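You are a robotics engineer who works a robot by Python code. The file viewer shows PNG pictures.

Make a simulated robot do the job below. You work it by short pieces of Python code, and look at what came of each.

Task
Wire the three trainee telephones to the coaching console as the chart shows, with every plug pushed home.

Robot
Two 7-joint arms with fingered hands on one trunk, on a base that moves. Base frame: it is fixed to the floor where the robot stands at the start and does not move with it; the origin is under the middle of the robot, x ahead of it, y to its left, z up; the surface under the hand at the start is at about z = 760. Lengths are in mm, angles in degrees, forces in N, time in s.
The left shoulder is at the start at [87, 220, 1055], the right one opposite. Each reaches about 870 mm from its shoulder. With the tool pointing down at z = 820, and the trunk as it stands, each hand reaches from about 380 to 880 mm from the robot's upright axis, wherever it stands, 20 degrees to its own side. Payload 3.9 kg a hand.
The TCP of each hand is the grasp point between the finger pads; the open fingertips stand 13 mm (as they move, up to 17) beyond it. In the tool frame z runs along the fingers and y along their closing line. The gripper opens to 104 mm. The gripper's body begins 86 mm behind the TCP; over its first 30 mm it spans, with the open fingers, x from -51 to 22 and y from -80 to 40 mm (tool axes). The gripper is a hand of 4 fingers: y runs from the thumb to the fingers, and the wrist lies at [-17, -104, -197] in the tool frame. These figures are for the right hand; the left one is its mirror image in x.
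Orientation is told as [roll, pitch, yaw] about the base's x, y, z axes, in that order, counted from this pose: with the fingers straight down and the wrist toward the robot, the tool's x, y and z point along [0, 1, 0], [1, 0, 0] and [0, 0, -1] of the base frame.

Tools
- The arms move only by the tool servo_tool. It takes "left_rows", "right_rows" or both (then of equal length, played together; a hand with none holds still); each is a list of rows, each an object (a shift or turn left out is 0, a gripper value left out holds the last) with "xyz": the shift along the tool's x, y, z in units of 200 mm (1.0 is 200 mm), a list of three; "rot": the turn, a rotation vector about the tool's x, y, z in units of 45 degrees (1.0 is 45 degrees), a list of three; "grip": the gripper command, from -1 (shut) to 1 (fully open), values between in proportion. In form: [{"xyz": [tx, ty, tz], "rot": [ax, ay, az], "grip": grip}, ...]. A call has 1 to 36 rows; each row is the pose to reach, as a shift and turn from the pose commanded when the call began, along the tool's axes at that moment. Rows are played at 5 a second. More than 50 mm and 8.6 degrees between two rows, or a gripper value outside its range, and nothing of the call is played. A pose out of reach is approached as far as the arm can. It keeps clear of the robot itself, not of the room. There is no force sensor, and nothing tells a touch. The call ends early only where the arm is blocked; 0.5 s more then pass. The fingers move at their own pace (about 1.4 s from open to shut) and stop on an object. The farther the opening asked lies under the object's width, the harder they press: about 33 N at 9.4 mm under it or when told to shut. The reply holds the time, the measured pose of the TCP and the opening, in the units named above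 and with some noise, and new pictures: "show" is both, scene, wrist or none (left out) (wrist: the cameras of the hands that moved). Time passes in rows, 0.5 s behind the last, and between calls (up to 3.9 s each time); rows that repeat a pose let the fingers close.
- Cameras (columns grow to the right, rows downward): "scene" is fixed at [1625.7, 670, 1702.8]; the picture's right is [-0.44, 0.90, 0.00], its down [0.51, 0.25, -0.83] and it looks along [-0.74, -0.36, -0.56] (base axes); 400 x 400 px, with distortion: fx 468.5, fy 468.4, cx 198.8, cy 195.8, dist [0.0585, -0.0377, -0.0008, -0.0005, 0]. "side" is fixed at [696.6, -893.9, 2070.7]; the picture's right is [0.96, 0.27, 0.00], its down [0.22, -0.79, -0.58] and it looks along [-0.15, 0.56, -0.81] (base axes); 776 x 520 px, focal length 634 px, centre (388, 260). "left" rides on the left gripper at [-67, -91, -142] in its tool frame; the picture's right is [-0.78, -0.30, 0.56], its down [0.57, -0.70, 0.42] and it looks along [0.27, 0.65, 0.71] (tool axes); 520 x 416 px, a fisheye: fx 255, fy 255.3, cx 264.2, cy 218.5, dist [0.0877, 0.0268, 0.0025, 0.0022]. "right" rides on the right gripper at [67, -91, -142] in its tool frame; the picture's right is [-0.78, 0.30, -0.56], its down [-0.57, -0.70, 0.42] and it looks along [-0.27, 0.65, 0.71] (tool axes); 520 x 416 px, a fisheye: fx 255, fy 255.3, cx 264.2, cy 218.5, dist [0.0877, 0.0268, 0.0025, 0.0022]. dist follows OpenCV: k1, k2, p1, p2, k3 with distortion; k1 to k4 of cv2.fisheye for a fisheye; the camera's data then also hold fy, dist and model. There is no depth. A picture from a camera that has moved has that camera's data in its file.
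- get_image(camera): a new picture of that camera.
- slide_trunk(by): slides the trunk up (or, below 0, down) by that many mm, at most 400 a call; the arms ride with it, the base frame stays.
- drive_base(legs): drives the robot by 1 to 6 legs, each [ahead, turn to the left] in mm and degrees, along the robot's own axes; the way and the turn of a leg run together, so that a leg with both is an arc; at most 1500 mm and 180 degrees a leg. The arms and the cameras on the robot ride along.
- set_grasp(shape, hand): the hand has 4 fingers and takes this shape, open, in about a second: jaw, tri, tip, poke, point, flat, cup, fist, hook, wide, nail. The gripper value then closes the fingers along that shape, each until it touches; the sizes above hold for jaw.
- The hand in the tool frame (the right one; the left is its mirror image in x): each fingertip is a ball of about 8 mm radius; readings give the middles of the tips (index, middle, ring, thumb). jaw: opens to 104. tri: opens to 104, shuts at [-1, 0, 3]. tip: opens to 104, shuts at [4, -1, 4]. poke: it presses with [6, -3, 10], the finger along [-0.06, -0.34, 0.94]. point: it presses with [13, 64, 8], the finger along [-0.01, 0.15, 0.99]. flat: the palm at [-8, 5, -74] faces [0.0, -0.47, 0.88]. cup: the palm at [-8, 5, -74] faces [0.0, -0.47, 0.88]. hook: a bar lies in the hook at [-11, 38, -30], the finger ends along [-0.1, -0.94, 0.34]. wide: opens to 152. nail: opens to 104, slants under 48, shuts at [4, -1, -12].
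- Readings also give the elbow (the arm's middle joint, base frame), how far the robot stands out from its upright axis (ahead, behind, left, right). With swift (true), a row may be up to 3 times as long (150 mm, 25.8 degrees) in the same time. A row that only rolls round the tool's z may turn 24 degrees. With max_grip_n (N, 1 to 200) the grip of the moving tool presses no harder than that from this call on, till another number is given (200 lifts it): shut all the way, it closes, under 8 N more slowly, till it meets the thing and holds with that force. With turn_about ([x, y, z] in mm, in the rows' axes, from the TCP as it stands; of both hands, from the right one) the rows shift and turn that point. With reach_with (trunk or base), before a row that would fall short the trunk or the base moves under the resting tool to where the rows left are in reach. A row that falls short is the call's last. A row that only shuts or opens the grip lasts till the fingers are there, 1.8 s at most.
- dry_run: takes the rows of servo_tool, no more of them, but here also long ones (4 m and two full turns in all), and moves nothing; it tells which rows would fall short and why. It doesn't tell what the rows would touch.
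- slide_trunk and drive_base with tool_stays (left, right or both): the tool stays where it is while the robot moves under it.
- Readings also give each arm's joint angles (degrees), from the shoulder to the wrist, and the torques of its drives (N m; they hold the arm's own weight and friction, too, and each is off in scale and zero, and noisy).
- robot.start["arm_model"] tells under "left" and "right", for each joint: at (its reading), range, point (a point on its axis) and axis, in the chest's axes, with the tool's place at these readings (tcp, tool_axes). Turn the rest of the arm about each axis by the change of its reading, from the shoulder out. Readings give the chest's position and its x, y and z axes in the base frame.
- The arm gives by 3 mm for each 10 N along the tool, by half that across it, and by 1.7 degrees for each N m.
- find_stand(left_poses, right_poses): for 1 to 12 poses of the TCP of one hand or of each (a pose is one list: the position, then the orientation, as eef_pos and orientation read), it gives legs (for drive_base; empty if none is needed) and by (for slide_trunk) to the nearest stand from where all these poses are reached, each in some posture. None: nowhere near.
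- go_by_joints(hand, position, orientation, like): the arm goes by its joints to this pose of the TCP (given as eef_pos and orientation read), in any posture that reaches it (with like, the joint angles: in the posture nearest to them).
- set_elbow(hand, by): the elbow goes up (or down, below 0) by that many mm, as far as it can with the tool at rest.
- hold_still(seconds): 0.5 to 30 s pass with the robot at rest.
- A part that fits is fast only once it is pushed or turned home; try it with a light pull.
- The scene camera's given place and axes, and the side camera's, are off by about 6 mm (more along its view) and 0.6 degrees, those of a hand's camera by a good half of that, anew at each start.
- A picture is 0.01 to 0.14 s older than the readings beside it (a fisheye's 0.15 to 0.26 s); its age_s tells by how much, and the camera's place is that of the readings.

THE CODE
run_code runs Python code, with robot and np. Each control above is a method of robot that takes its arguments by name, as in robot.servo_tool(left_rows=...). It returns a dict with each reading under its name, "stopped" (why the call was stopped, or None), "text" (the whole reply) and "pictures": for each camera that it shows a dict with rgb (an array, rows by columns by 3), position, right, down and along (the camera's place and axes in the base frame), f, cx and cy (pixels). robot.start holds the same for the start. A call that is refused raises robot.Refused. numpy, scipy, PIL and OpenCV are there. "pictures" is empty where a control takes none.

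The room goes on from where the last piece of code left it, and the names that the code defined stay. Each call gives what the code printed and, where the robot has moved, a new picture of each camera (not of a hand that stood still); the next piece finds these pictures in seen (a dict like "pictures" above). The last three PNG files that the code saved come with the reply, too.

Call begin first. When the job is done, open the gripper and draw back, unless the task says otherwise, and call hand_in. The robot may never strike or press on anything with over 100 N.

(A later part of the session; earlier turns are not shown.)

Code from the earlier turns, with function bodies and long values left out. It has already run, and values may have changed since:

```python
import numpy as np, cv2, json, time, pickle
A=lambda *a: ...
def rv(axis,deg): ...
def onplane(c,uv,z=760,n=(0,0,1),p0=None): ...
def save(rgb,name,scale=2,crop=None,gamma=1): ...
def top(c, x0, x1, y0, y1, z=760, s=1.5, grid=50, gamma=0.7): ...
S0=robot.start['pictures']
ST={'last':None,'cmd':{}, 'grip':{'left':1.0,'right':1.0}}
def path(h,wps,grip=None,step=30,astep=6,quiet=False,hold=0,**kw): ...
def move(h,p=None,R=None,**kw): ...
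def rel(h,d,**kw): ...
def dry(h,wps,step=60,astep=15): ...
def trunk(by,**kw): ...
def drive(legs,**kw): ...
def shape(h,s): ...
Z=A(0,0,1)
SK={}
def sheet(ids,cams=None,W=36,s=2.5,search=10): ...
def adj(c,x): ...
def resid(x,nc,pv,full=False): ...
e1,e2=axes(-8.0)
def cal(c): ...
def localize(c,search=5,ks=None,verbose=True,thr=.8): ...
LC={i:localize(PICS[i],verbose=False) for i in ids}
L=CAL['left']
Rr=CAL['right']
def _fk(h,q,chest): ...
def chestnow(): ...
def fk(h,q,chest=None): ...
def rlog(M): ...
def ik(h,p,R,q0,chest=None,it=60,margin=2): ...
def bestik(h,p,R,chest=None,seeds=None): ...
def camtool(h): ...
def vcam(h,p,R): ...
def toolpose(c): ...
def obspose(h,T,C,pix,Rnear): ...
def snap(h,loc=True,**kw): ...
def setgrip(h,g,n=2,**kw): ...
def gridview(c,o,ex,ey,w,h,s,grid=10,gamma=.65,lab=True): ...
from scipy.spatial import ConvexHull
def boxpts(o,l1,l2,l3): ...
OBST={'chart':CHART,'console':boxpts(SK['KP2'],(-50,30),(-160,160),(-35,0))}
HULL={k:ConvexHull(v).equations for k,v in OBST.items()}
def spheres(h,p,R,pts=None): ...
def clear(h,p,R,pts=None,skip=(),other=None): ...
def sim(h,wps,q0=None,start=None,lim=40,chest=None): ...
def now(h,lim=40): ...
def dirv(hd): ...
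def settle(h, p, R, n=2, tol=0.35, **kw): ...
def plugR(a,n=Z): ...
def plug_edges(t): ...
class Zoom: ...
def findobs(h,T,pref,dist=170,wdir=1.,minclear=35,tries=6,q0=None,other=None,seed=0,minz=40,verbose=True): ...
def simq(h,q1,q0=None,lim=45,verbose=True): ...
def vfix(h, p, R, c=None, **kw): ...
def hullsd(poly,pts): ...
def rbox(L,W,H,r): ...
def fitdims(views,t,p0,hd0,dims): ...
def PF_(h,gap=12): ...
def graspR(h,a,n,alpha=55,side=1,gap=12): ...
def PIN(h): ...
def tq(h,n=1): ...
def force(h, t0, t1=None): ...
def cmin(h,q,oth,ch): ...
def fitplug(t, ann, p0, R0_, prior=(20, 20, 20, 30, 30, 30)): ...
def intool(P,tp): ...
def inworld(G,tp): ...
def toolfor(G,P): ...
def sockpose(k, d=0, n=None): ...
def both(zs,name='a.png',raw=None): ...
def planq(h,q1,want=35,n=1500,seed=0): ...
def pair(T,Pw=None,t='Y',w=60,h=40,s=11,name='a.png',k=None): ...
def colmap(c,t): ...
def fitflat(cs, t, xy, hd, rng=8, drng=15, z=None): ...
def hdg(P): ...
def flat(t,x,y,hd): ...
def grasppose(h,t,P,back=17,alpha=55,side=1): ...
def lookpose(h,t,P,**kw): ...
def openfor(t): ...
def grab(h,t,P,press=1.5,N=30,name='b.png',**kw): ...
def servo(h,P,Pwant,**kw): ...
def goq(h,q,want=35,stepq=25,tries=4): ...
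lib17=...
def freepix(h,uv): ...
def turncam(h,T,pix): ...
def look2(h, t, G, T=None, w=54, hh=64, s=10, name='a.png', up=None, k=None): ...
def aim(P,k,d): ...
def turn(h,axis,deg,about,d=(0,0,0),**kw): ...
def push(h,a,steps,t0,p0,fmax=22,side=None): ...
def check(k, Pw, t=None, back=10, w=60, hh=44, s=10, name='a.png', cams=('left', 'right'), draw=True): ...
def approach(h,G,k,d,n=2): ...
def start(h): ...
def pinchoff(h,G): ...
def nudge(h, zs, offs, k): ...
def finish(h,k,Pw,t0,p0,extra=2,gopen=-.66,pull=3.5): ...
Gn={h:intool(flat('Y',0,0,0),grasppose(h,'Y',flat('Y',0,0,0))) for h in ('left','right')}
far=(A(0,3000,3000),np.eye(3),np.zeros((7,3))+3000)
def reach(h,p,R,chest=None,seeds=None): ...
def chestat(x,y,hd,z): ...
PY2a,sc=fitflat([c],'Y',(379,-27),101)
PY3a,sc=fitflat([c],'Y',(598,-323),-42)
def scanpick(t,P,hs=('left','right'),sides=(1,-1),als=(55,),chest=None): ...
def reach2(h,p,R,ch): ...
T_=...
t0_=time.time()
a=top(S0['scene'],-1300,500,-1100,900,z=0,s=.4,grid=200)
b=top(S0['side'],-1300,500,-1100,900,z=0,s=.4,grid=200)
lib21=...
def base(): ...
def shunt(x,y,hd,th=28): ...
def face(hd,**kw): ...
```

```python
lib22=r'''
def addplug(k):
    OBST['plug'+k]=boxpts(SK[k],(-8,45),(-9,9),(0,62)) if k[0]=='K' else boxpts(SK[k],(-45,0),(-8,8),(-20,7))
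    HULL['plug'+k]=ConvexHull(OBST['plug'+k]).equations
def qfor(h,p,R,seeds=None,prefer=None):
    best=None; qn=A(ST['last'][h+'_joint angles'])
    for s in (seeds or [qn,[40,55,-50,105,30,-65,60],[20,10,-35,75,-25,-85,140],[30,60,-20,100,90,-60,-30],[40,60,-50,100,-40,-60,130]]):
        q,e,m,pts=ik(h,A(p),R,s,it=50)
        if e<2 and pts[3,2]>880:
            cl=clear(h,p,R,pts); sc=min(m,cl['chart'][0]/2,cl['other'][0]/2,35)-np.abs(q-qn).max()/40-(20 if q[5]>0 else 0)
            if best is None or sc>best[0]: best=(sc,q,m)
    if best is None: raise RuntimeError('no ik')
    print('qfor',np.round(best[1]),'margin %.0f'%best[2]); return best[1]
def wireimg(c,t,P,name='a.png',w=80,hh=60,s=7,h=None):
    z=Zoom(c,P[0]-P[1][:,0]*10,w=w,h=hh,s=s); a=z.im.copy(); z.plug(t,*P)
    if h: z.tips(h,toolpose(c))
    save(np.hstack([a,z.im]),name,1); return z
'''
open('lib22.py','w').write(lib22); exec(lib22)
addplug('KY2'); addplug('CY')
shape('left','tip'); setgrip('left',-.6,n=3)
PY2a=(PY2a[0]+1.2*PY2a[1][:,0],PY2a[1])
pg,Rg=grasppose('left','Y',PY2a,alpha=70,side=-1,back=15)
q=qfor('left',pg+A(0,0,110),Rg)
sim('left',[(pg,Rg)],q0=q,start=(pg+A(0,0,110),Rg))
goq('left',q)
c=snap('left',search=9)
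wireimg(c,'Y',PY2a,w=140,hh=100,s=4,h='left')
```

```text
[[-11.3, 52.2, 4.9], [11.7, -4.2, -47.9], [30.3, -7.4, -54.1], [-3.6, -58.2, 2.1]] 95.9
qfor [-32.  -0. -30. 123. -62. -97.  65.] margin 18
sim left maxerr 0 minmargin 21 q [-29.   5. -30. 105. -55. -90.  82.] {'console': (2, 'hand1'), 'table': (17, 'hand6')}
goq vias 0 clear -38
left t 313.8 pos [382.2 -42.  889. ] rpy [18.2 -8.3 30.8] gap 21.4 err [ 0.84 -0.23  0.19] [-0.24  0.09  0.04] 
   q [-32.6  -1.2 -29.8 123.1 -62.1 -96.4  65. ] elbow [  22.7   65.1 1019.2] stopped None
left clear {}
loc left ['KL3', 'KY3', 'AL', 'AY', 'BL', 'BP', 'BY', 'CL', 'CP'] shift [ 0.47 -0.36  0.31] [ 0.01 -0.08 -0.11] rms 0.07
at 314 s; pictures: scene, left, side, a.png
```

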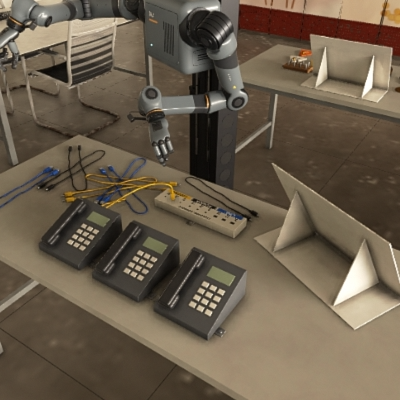

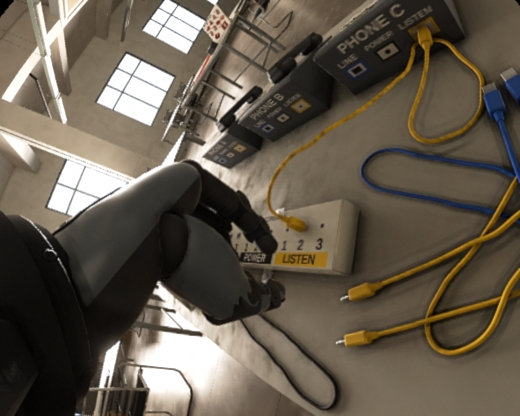

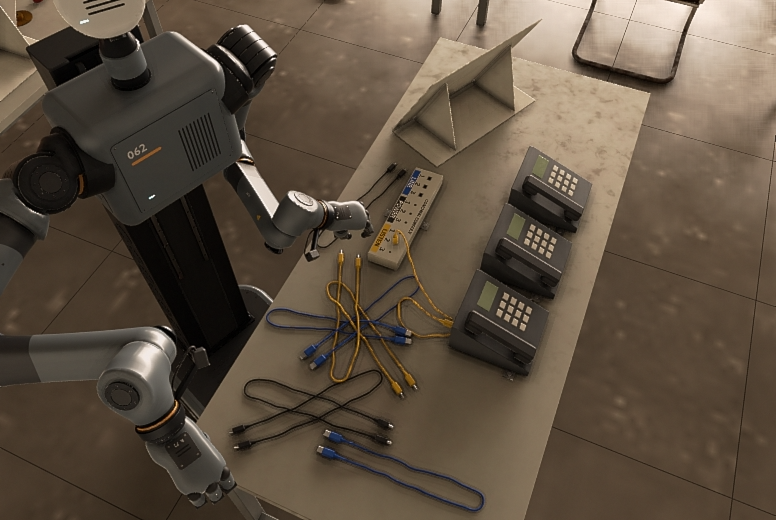

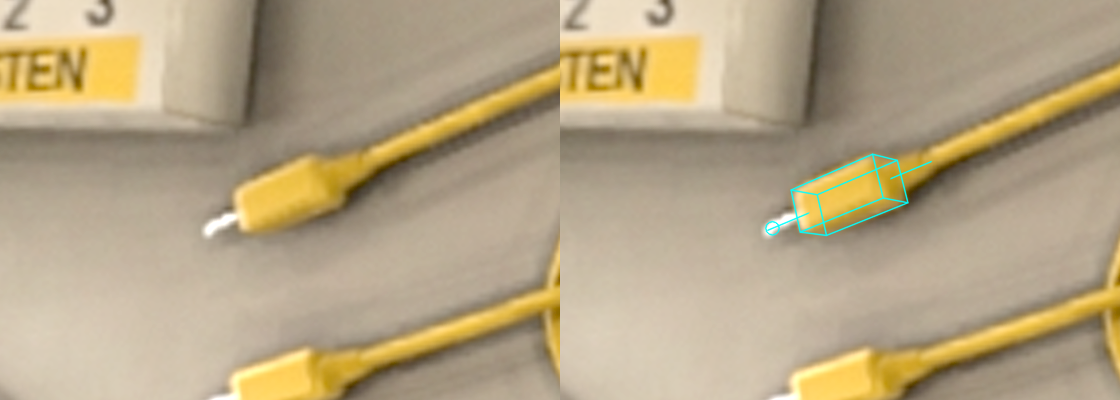

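```python
setgrip('left',-.66,n=3); print(ST['last']['left_finger_gap'])
kw=dict(alpha=68,side=-1,back=16)
G=grab('left','Y',PY2a,N=20,**kw)
Pst=flat('Y',600,100,-35)
pp,Rp=toolfor(G,Pst); p,R=ST['cmd']['left']
wps=[(p+A(0,0,150),None),(A(470,-30,990),R@rv(R.T@Z,-70)),(pp+A(0,0,150),Rp),(pp,Rp)]
sim('left',wps); r=dry('left',wps)
```

```text
15.5
vfix d [  1.53  -0.11 -90.68] [ 1.88  0.34 -0.14]
vfix d [  0.54   0.07 -17.47] [ 0.03  0.08 -0.15]
vfix d [-0.91 -0.25 -6.7 ] [0.05 0.02 0.32]
F [ 0.12 -0.77  3.4 ]
tool off [-0.84 -0.04 -0.77]
gaps 7.6 7.4 7.3
sim left maxerr 107 minmargin 2 q [  -7.   52.    5.   69.  107.  -74. -123.] {'table': (16, 'hand6')}
16 left hand would fall short: row 6, 7, 8, 9, 10, 11, 12, 13, 14, 15, 16 (row 6: the arm would meet the robot's body; short by 8.0 mm and 7.0 degrees; another posture of the arm reaches the last pose; with reach_with the robot looks for a place from which the rows are in reach)
left fingertips at the last pose, as now bent (base frame): [[581.0, 101.0, 771.0], [584.0, 122.0, 832.0], [600.0, 121.0, 845.0], [595.0, 119.0, 772.0]]
at 327 s; pictures: scene, left, side, b.png
```

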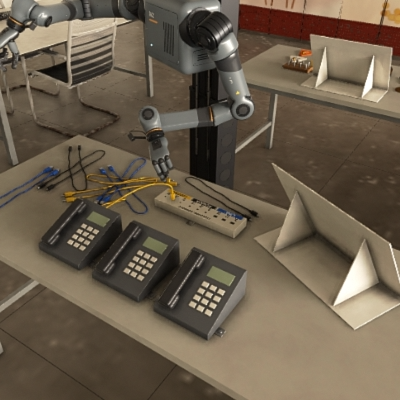

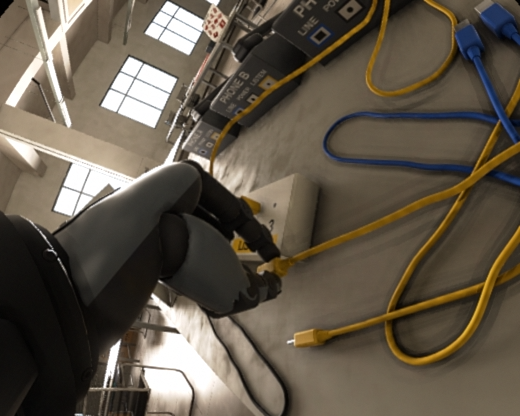

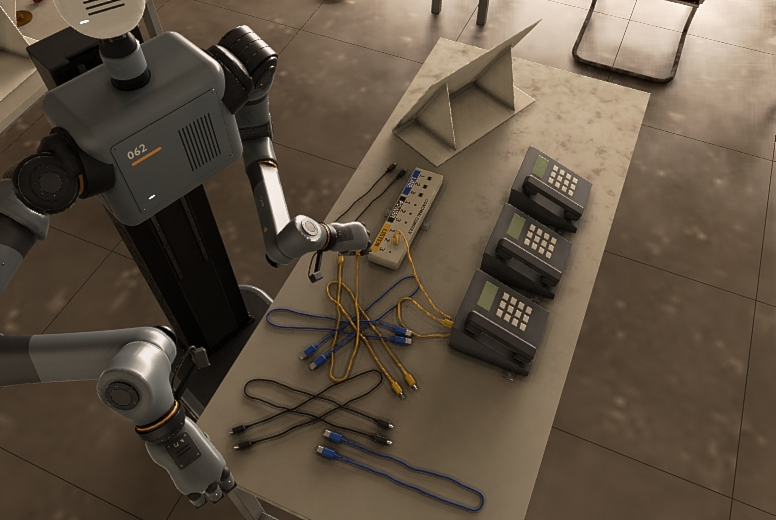

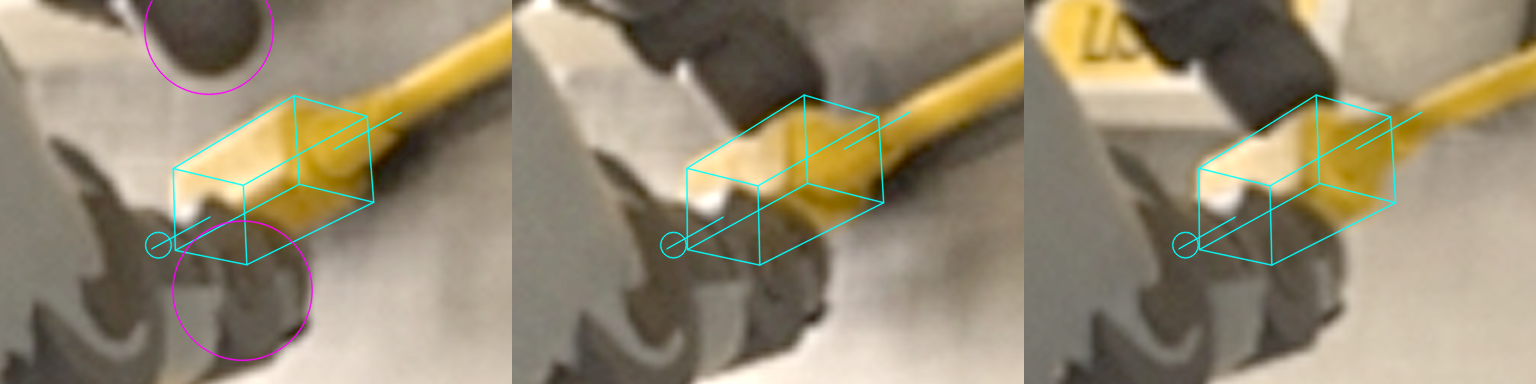

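```python
Pst=flat('Y',625,110,-30)
pp,Rp=toolfor(G,Pst); p,R=ST['cmd']['left']
Rz=lambda d,R: rv(Z,d)@R
wps=[(p+A(20,-20,90),None),(A(540,-40,960),Rz(-20,R)),(A(580,90,930),Rz(-60,R)),(pp+A(0,0,110),Rp),(pp,Rp)]
sim('left',wps); r=dry('left',wps)
```

```text
sim left maxerr 0 minmargin 14 q [  -3.   52.    4.   64.  108.  -72. -122.] {'chart': (34, 'fore'), 'console': (39, 'hand5'), 'plugKY2': (37, 'hand11'), 'table': (16, 'hand6')}
15 every row is in reach
left fingertips at the last pose, as now bent (base frame): [[606.0, 110.0, 771.0], [608.0, 131.0, 832.0], [623.0, 131.0, 845.0], [618.0, 129.0, 772.0]]
at 327 s; pictures: scene, side
```

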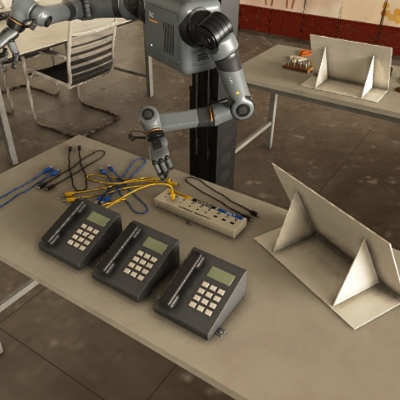

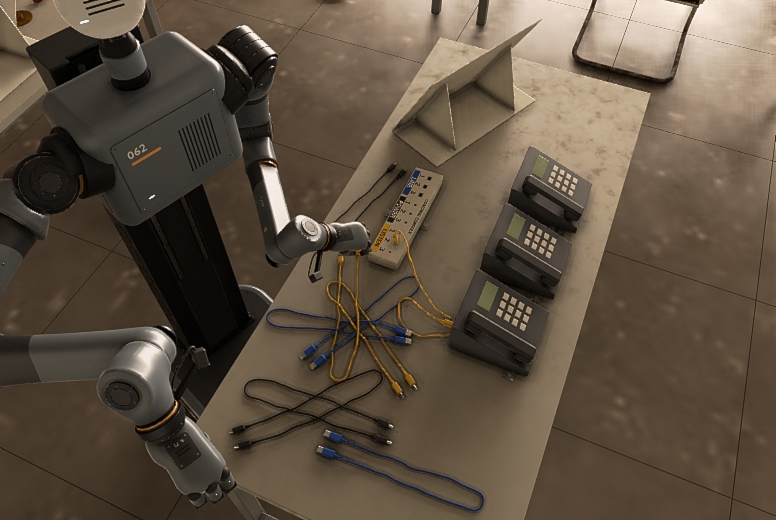

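```python
path('left',wps[:3],step=20,astep=5); now('left',80)
sim('left',wps[3:])
path('left',[wps[3]],step=20,astep=5); now('left',80)
```

```text
left t 331.9 pos [579.2  92.3 927.4] rpy [ 20.3  -9.1 -29.7] gap 6.5 err [-0.8  2.3 -2.6] [ 0.01  0.01 -0.17] 
   q [-36.3  40.6   9.5 127.1  12.6 -46.5  12.7] elbow [ 116.2  251.8 1097.2] stopped None
left clear {'hsB': (77, 'hand11'), 'plugKY2': (70, 'hand0')}
sim left maxerr 0 minmargin 19 q [  -4.   53.    4.   64.  108.  -71. -122.] {'chart': (32, 'fore'), 'table': (16, 'hand6')}
left t 336.1 pos [613.6 117.3 885.7] rpy [  20.5   -9.1 -103.9] gap 8.2 err [-0.58 -0.64  0.13] [-0.06 -0.2   0.06] 
   q [ -2.4  90.4 -47.1  72.9  -5.4  55.9  28.4] elbow [ 309.1  269.8 1255.9] stopped None
left clear {'chart': (40, 'fore'), 'phoneA': (79, 'hand7'), 'hsA': (67, 'hand15'), 'phoneB': (68, 'hand5'), 'hsB': (60, 'hand12'), 'plugKY2': (62, 'hand2')}
at 336 s; pictures: scene, left, side
```

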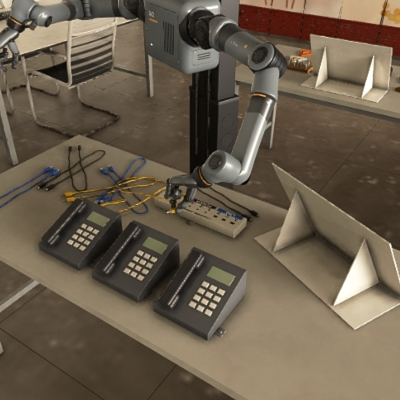

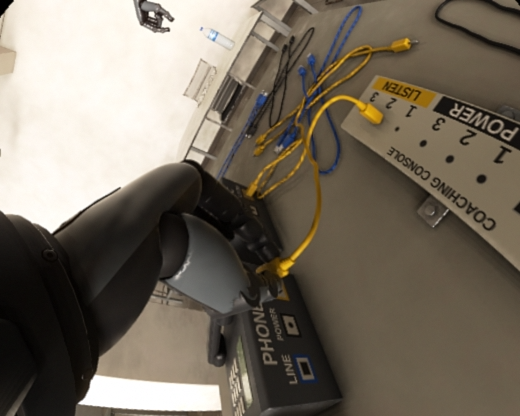

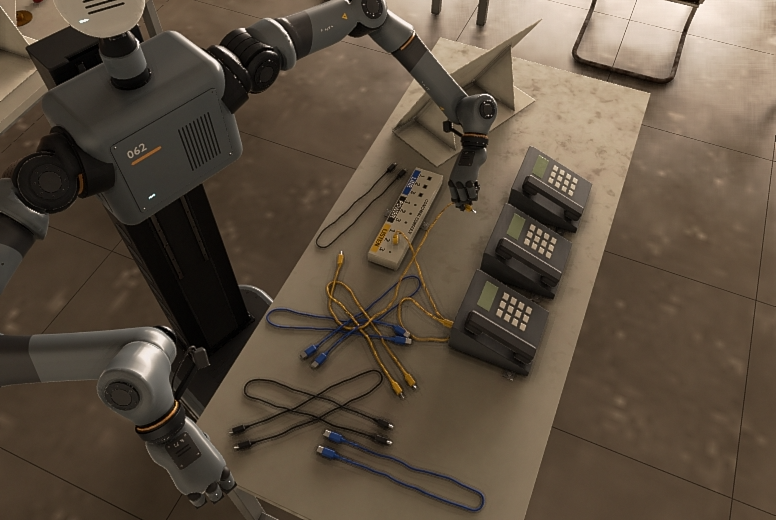

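```python
sim('left',[(pp,Rp)])
move('left',pp+A(0,0,55),Rp,quiet=True); now('left',50)
move('left',pp+A(0,0,8),Rp,quiet=True,step=15); now('left',50)
c=snap('left'); wireimg(c,'Y',inworld(G,toolpose(c)),w=110,hh=80,s=5)
```

```text
sim left maxerr 0 minmargin 47 q [  8.  70. -56.  49. -10.  60.  23.] {'chart': (35, 'fore'), 'table': (16, 'hand6')}
left clear {'chart': (35, 'fore')}
left clear {'chart': (37, 'fore'), 'table': (23, 'hand6')}
loc left ['KL3', 'KP1', 'KP2', 'KP3', 'KY1', 'BL', 'BP'] shift [ 1.91 -0.19 -0.21] [ 0.06 -0.05 -0.03] rms 0.14
at 339 s; pictures: scene, left, side, a.png
```

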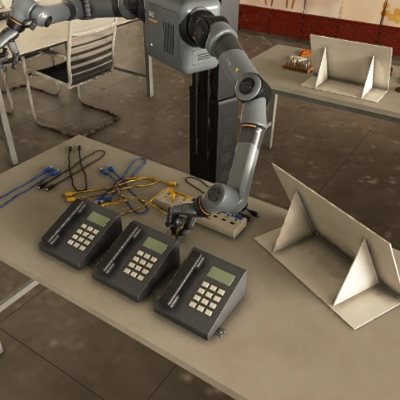

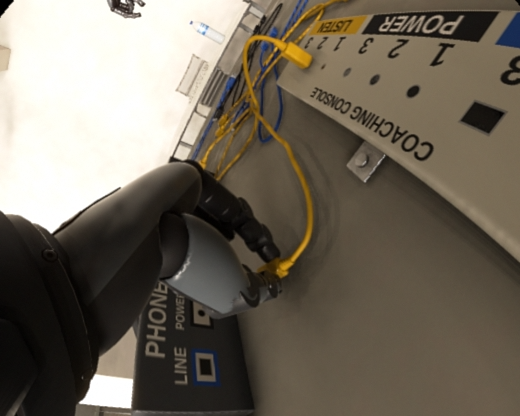

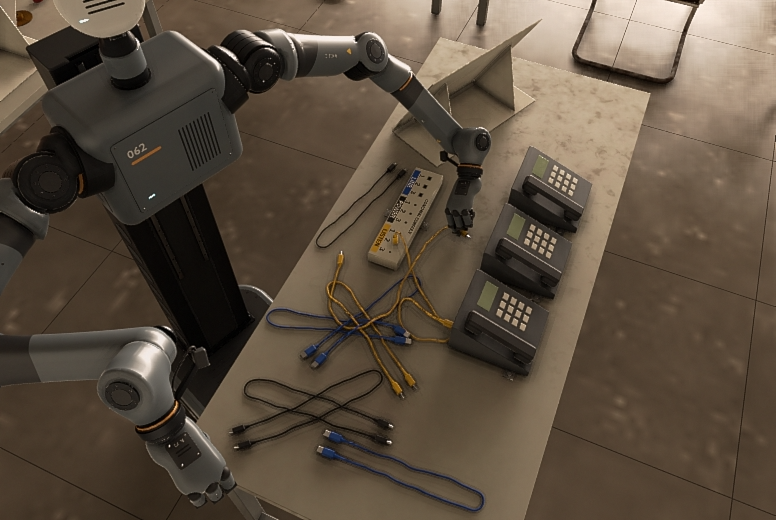

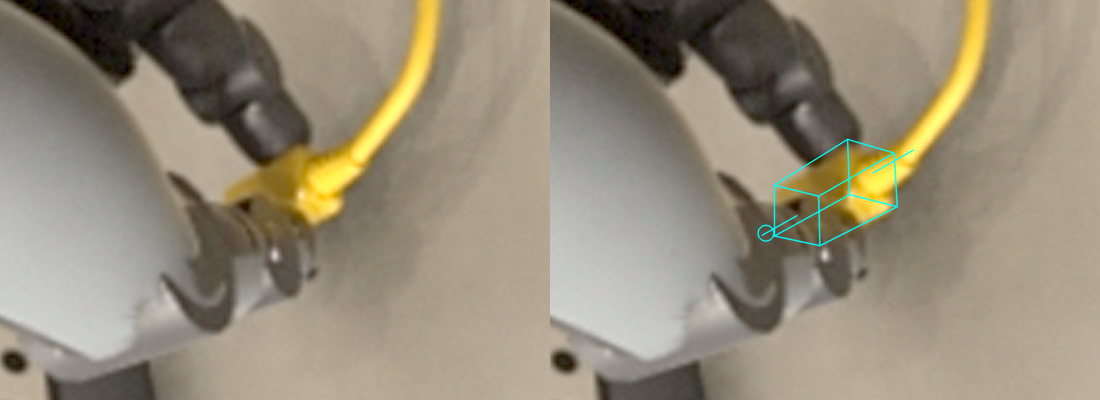

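```python
vfix('left',pp+A(0,0,.3),Rp,c,step=3)
setgrip('left',-.6,n=4)
rel('left',(0,0,30),step=8,quiet=True); rel('left',(0,-20,80),quiet=True); now('left',50)
c=snap('left')
save(top(c,500,700,-20,200,z=768,s=3,grid=20),'a.png',1)
```

```text
vfix d [-0.79 -0.25 -7.74] [ 0.03  0.2  -0.29]
left clear {'chart': (48, 'fore')}
loc left ['KP1', 'KP2', 'KP3', 'KY1', 'BL', 'BP'] shift [ 1.59  0.82 -0.63] [ 0.03 -0.03 -0.02] rms 0.14
at 345 s; pictures: scene, left, side, a.png
```

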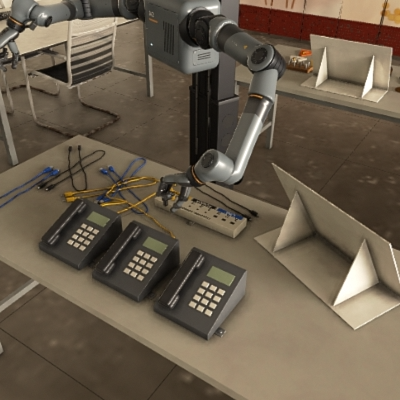

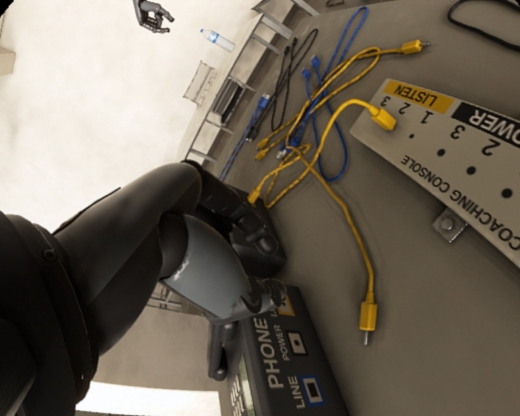

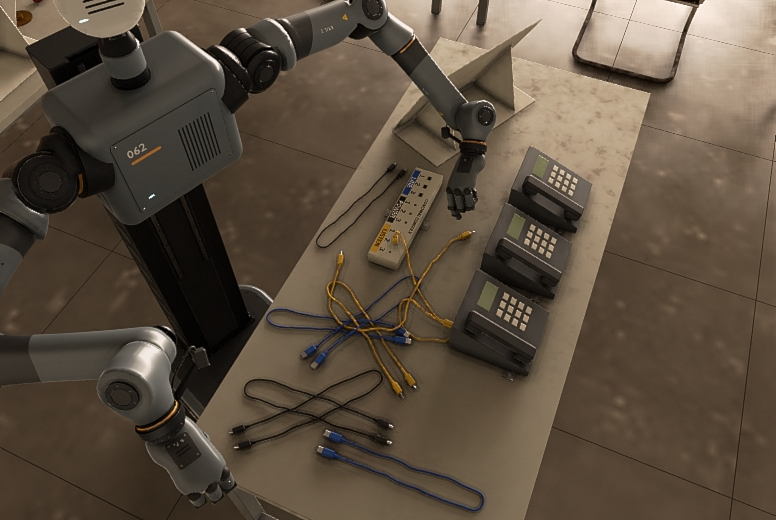

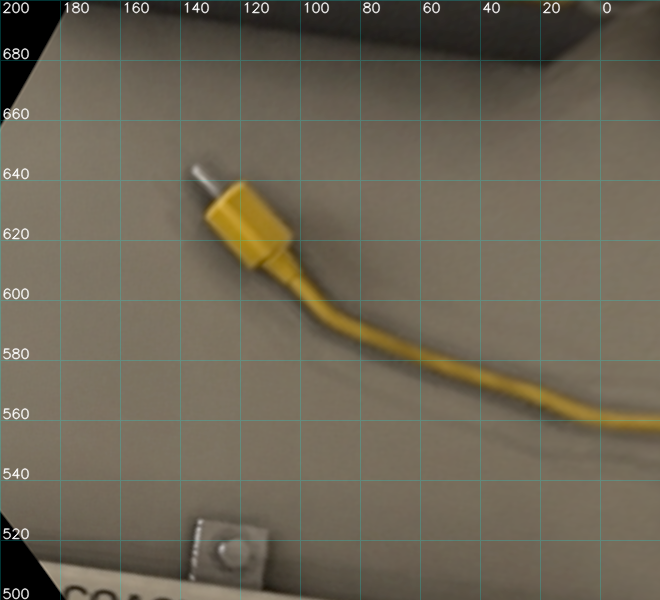

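```python
Pn,sc=fitflat([c],'Y',(633,124),42); Pn=(Pn[0]+1.2*Pn[1][:,0],Pn[1])
def reach3(h,p,R,ch):
    out=[]
    for ss in ([[20,10,-35,75,-25,-85,140],[40,40,-60,90,0,-80,120],[30,60,-20,100,90,-60,-30]],[[70,30,-110,70,-130,80,10],[10,70,-50,60,-10,60,20],[30,30,-20,80,120,80,-60]]):
        best=(-1,None)
        for s in ss:
            q,e,m,pts=ik(h,A(p),R,s,ch,it=35)
            if e<2 and pts[3,2]>880:
                P_,r_,_=spheres(h,p,R,pts); E=HULL['chart']; cc=((P_@E[:,:3].T+E[:,3]).max(1)-r_).min()
                if min(m,cc/2)>best[0]: best=(int(min(m,cc/2)),np.round(q).astype(int).tolist())
        out.append(best)
    return out
pg,Rg=grasppose('left','Y',Pn); print(clear('left',pg,Rg,other=far))
for hd in (-30,-10,10,30):
    for cz in (1150,1280): print(hd,cz,reach3('left',pg,Rg,chestat(-10,-138,hd,cz)))
```

```text
flat fit [633.57 126.1   42.21] score 0.63
{'chart': (178, 'hand2'), 'console': (39, 'hand13'), 'phoneA': (105, 'hand1'), 'hsA': (111, 'hand1'), 'phoneB': (24, 'hand16'), 'hsB': (7, 'hand17'), 'phoneC': (24, 'hand16'), 'hsC': (48, 'hand17'), 'plugKY2': (26, 'hand14'), 'plugCY': (76, 'hand17'), 'table': (13, 'hand11'), 'other': (3385, 'hand18/hand17')}
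-30 1150 [(19, [52, 79, -86, 99, 76, -96, -132]), (26, [68, 76, -104, 76, -97, 88, 28])]
-30 1280 [(27, [41, 60, -84, 75, 68, -87, -135]), (36, [53, 58, -101, 52, -98, 78, 26])]
-10 1150 [(20, [76, 46, -105, 79, 83, -95, -138]), (23, [78, 43, -107, 55, -95, 92, 21])]
-10 1280 [(25, [58, 27, -97, 46, 70, -88, -146]), (21, [40, -1, 31, 44, 123, 93, -15])]
10 1150 [(14, [78, 4, -105, 34, 80, -96, -158]), (11, [62, -12, 22, 30, 124, 101, -16])]
10 1280 [(-1, None), (-1, None)]
30 1150 [(-1, None), (-1, None)]
30 1280 [(-1, None), (-1, None)]
at 345 s; pictures: none, as the robot has not moved
```

```python
for al in (55,62,68):
    pg,Rg=grasppose('left','Y',Pn,alpha=al); q,e,m,pts=ik('left',pg,Rg,[53,58,-101,52,-98,78,26])
    print(al,np.round(q),round(e),round(m),{k:v for k,v in clear('left',pg,Rg,pts).items() if v[0]<40})
    Gt=intool(Pn,(pg,Rg)); pI,RI=toolfor(Gt,sockpose('BY',45))
    sim('left',[(pg+A(-15,-10,40),Rg),(pI+A(-10,0,10),RI),(pI+45*e1,RI)],q0=q,start=(pg,Rg))
print(Zoom(c,SK['BP'],w=200,s=2).im.shape)
cc=LC[Rr[7]]; cb=LC[L[7]]
save(np.hstack([gridview(LC[Rr[6]],SK['BP']+A(0,0,0)-e2*50,-e1,-Z,260,240,2.5,grid=20),gridview(LC[Rr[2]],SK['AP']-e2*72,e1,-Z,260,240,2.5,grid=20)]),'a.png',1)
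```

```text
55 [ 53.  56. -99.  51. -99.  79.  25.] 0 36 {'console': (39, 'hand13'), 'phoneB': (24, 'hand16'), 'hsB': (7, 'hand17'), 'phoneC': (24, 'hand16'), 'plugKY2': (26, 'hand14'), 'table': (13, 'hand11')}
sim left maxerr 0 minmargin 32 q [  61.   67. -105.   79. -128.   67.   11.] {'console': (32, 'hand13'), 'phoneB': (6, 'hand5'), 'hsB': (13, 'hand17'), 'phoneC': (31, 'hand16'), 'hsC': (33, 'hand17'), 'plugKY2': (-1, 'hand14'), 'table': (33, 'hand11')}
62 [ 53.  58. -97.  49. -94.  80.  16.] 0 35 {'phoneB': (14, 'hand16'), 'hsB': (-5, 'hand17'), 'phoneC': (14, 'hand16'), 'plugKY2': (33, 'hand14'), 'table': (20, 'hand6')}
sim left maxerr 0 minmargin 32 q [  61.   67. -102.   76. -122.   68.    0.] {'console': (36, 'hand13'), 'phoneB': (6, 'hand5'), 'hsB': (15, 'hand17'), 'phoneC': (29, 'hand16'), 'hsC': (35, 'hand17'), 'plugKY2': (8, 'hand14')}
68 [ 52.  58. -97.  46. -89.  81.   9.] 0 34 {'phoneB': (16, 'hand16'), 'hsB': (2, 'hand17'), 'phoneC': (16, 'hand16'), 'plugKY2': (38, 'hand13'), 'table': (20, 'hand6')}
sim left maxerr 0 minmargin 32 q [  61.   66. -100.   72. -116.   70.   -8.] {'console': (39, 'hand11'), 'phoneB': (6, 'hand5'), 'hsB': (14, 'hand6'), 'phoneC': (33, 'hand7'), 'hsC': (34, 'hand17'), 'plugKY2': (15, 'hand14')}
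(400, 400, 3)
at 345 s; pictures: a.png
```

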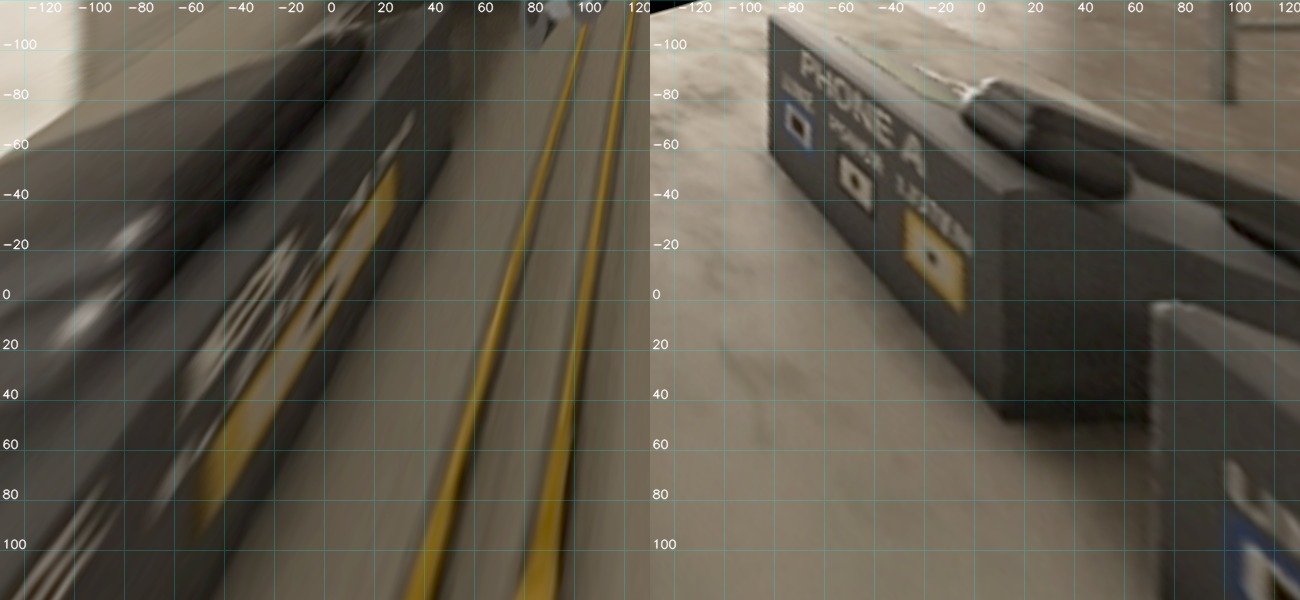

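```python
for ph in 'ABC':
    OBST['hs'+ph]=boxpts(SK[ph+'P'],(14,200),(-78,-25),(40,97)); HULL['hs'+ph]=ConvexHull(OBST['hs'+ph]).equations
pg,Rg=grasppose('left','Y',Pn); pk,Rk=lookpose('left','Y',Pn)
q=qfor('left',pk+A(0,0,70),Rk,seeds=[[53,58,-101,52,-98,78,26]])
goq('left',q)
move('left',pk,Rk,step=15); now('left')
c=snap('left'); Pn2,sc=fitflat([c],'Y',Pn[0],hdg(Pn)); Pn2=(Pn2[0]+1.2*Pn2[1][:,0],Pn2[1]); wireimg(c,'Y',Pn2,h='left')
```

```text
qfor [  68.   71. -105.   78.  -96.   87.   35.] margin 28
goq vias 1 clear 21
left t 350.6 pos [588.3  85.5 875.1] rpy [-34.1   8.2 148.7] gap 20.6 err [-0.85  0.05  0.03] [-0.17  0.03  0.04] 
   q [  66.3   72.3 -102.5   78.8  -97.2   88.4   34.3] elbow [ 434.2  137.4 1271.7] stopped None
left clear {'plugKY2': (25, 'hand11')}
left t 352.0 pos [588.4  84.5 806.6] rpy [-34.1   8.1 148.7] gap 20.6 err [-0.38 -0.1  -0.54] [-0.12  0.1   0.04] 
   q [  59.7   63.2 -102.6   67.7  -97.6   82.8   33.8] elbow [ 438.5  110.  1226.5] stopped None
left clear {'console': (27, 'hand11'), 'hsC': (34, 'hand17'), 'plugKY2': (-1, 'hand13')}
loc left ['KL1', 'KL2', 'KL3', 'KP1'] shift [ 1.02 -0.86 -0.07] [-0.01  0.05 -0.03] rms 0.04
flat fit [633.55 125.12  41.31] score 0.72
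at 353 s; pictures: scene, left, side, a.png
```

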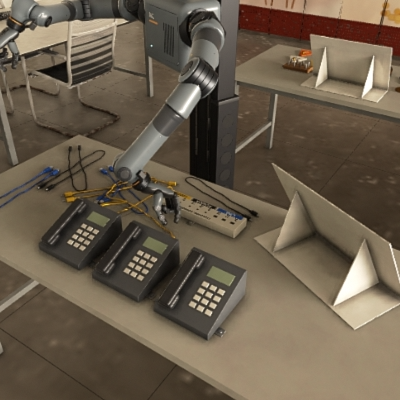

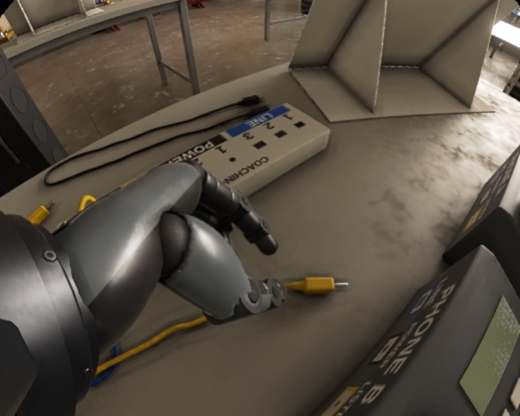

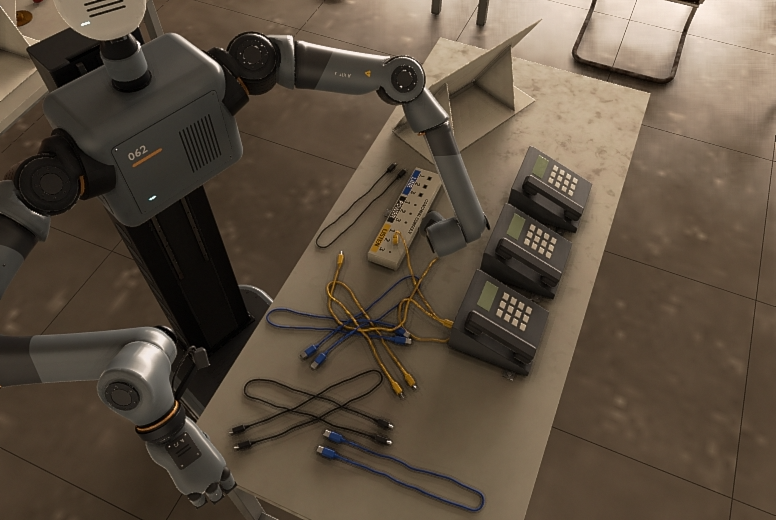

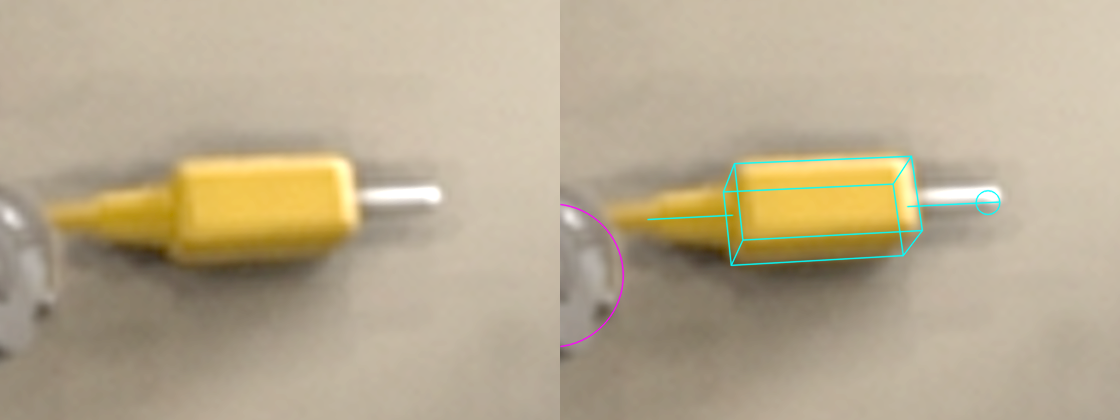

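```python
G=grab('left','Y',Pn2,back=17)
G=(G[0]+G[1]@A(1.5,0,1),G[1]@rv((0,1,0),-3))
pI,RI=toolfor(G,sockpose('BY',40))
p,R=ST['cmd']['left']; wps=[(p+A(-10,-10,15),None),(pI+A(0,0,15),RI),(pI,RI)]
sim('left',wps); r=dry('left',wps)
if 'every row' in r['text']: path('left',wps,step=12,astep=4); now('left')
shape('right','fist')
T=SK['BY']-35*e1
q=findobs('right',T,(-.1,-.9,.35),dist=180)
```

```text
vfix d [ 27.87  26.23 -13.74] [ 0.23 -0.02 -1.  ]
vfix d [ -0.63  -0.88 -16.66] [-0.14  0.34 -0.1 ]
vfix d [ 0.92  1.02 -7.17] [-0.34 -0.51 -0.12]
F [-0.54  0.8   4.19]
tool off [2.29 0.16 1.76]
gaps 5.6 3.0 3.3
sim left maxerr 0 minmargin 32 q [  62.   71. -105.   88. -128.   69.   13.] {'plugKY2': (9, 'hand15')}
6 every row is in reach
left fingertips at the last pose, as now bent (base frame): [[630.0, 64.0, 804.0], [583.0, 52.0, 850.0], [564.0, 46.0, 846.0], [627.0, 41.0, 805.0]]
left t 367.5 pos [623.8  53.8 806.3] rpy [-31.6   8.   98.8] gap 3.4 err [0.79 0.14 0.16] [ 0.08 -0.07  0.17] 
   q [  67.5   70.5 -112.2   88.7 -125.4   67.4   14.8] elbow [ 436.9  125.9 1265.2] stopped None
left clear {'plugKY2': (9, 'hand15')}
[[8.3, -6.0, -53.7], [-11.2, -6.5, -54.5], [-30.0, -11.0, -54.9], [23.8, 19.1, -18.6]] 0.0
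obs right cost 4.8 q [ 57.  -7. -73.  46.  11.   3.  -9.] cam [ 515. -209.  954.] d 332 dir [-0.41 -0.79  0.46] pix [123.  87.] {'hsC': (40, 'hand5'), 'other': (45, 'hand4/hand19')}
at 369 s; pictures: scene, right, left, side, b.png
```

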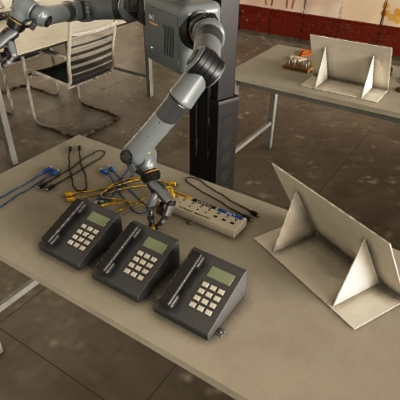

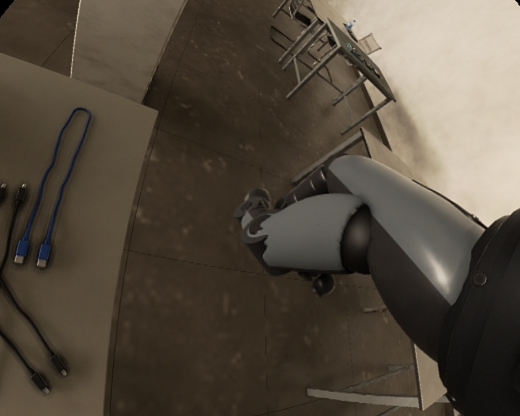

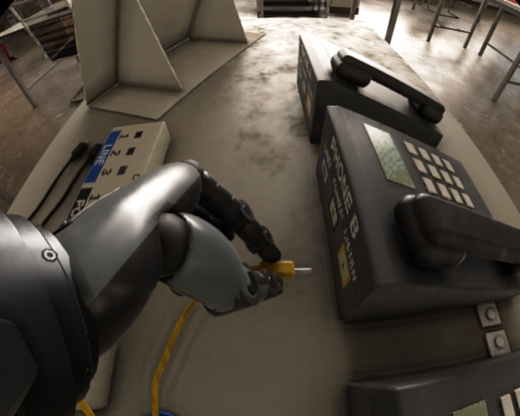

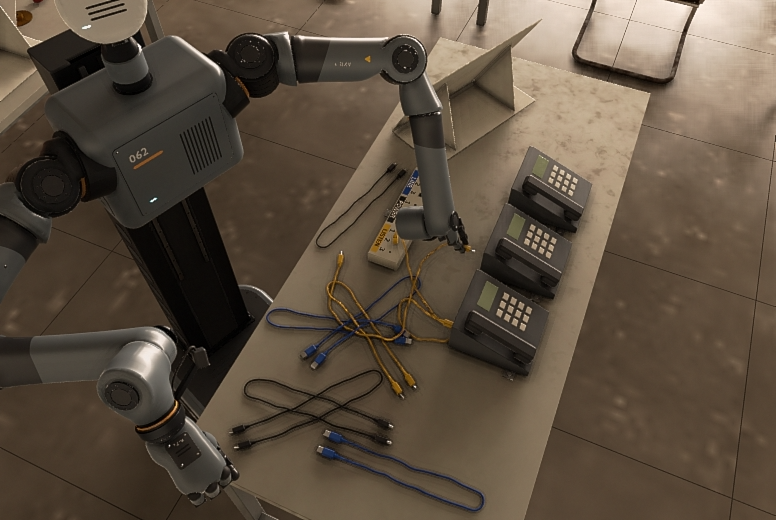

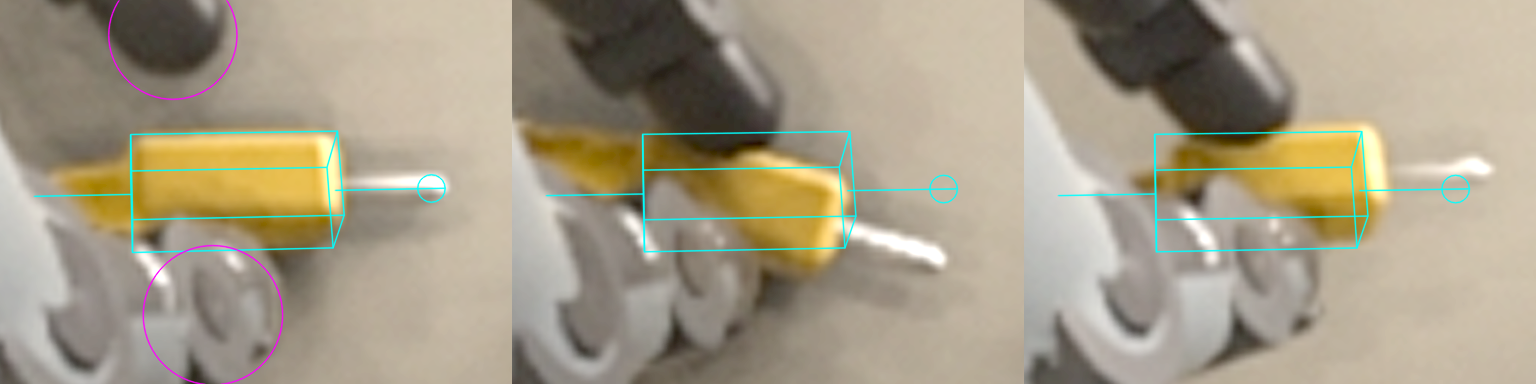

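```python
goq('right',q)
zo,zw,P,tp=look2('left','Y',G,w=64,hh=50,s=10)
```

```text
goq vias 1 clear 35
right t 375.0 pos [ 681.3 -143.3  954.4] rpy [-54.5 -19.1  79.2] gap 0.0 err [-0.44  0.88 -0.35] [ 0.24 -0.24 -0.05] 
   q [ 56.8  -6.7 -71.9  46.7  10.7   2.2  -9.9] elbow [ 197.8 -389.2 1111.6] stopped None
right clear {}
loc left ['KL1', 'KL2', 'KL3'] shift [1.75 0.01 0.16] [0.07 0.09 0.05] rms 0.04
loc right ['BL', 'BP', 'BY', 'CL', 'CP'] shift [ 0.24 -0.14  0.36] [ 0.04  0.01 -0.03] rms 0.05
pred right {'tip': [491.0, 224.0], 'base': [376.0, 241.0], 'rear': [130.0, 277.0], 'boot': [31.0, 292.0]}
pred left {'tip': [500.0, 254.0], 'base': [379.0, 251.0], 'rear': [124.0, 244.0], 'boot': [22.0, 242.0]}
at 376 s; pictures: scene, right, side
```

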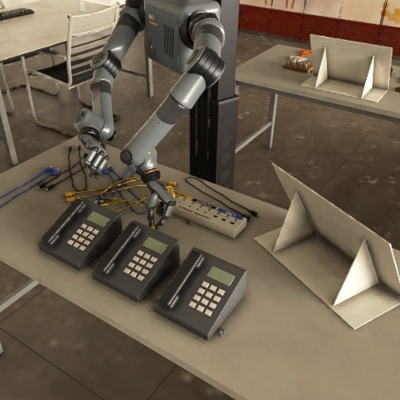

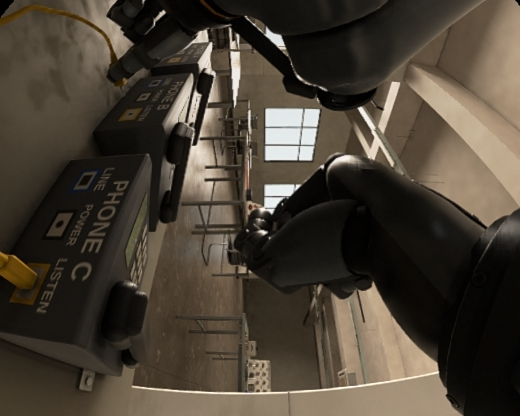

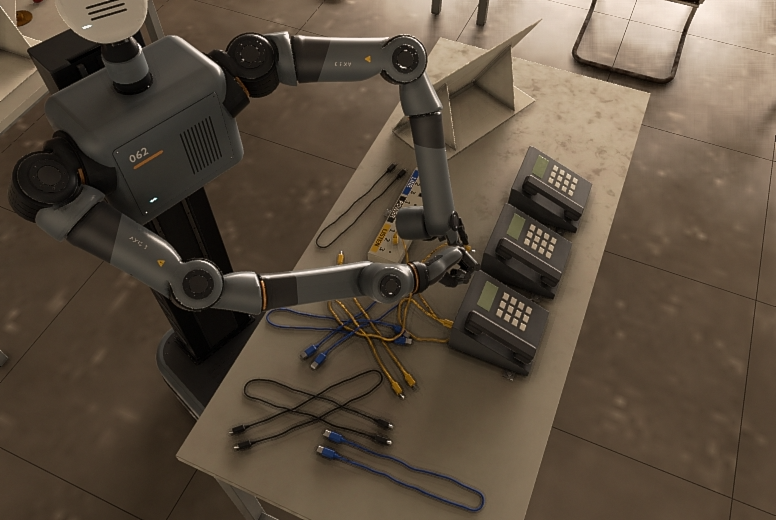

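View /workdir/runs/start0/a.png

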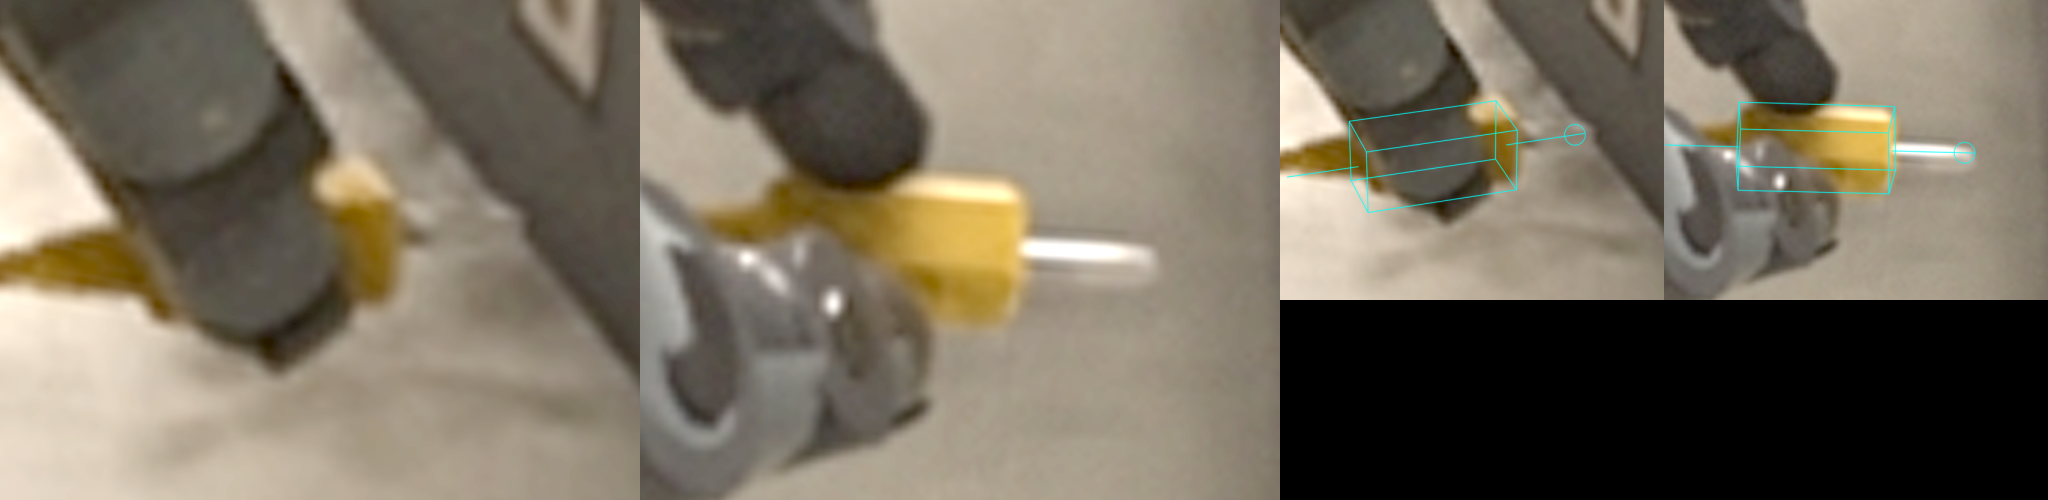

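```python
src=lib17[lib17.index('def look2'):].replace('fx=.6,fy=.6','fx=.5,fy=.5'); open('lib23.py','w').write(src); exec(src)
P1=fitplug('Y',[(zo,'base',372,229,1),(zo,'rear',125,259,1),(zo,'boot',30,268,1),(zw,'tip',500,260),(zw,'base',385,253)],*P,prior=(3,3,4,5,8,3))
G=intool(P1,tp); print('pinch in plug frame',pinchoff('left',G))
Pw=approach('left',G,'BY',17)
zs=check('BY',Pw)
```

```text
fit dx [ 0.04 -0.99  1.83 -0.02  1.79 -0.55] res mm [ 0.1  0.  -0.1  0.   0.   0.   0.3 -0.1 -0.3  0. ]
pinch in plug frame [-15.98  -2.48   3.2 ]
servo d [22.01 -1.44 -1.41] [-0.26 -1.89  0.55]
servo d [-0.14 -0.37 -1.  ] [-0.01 -0.1  -0.02]
at 380 s; pictures: scene, left, side, a.png
```

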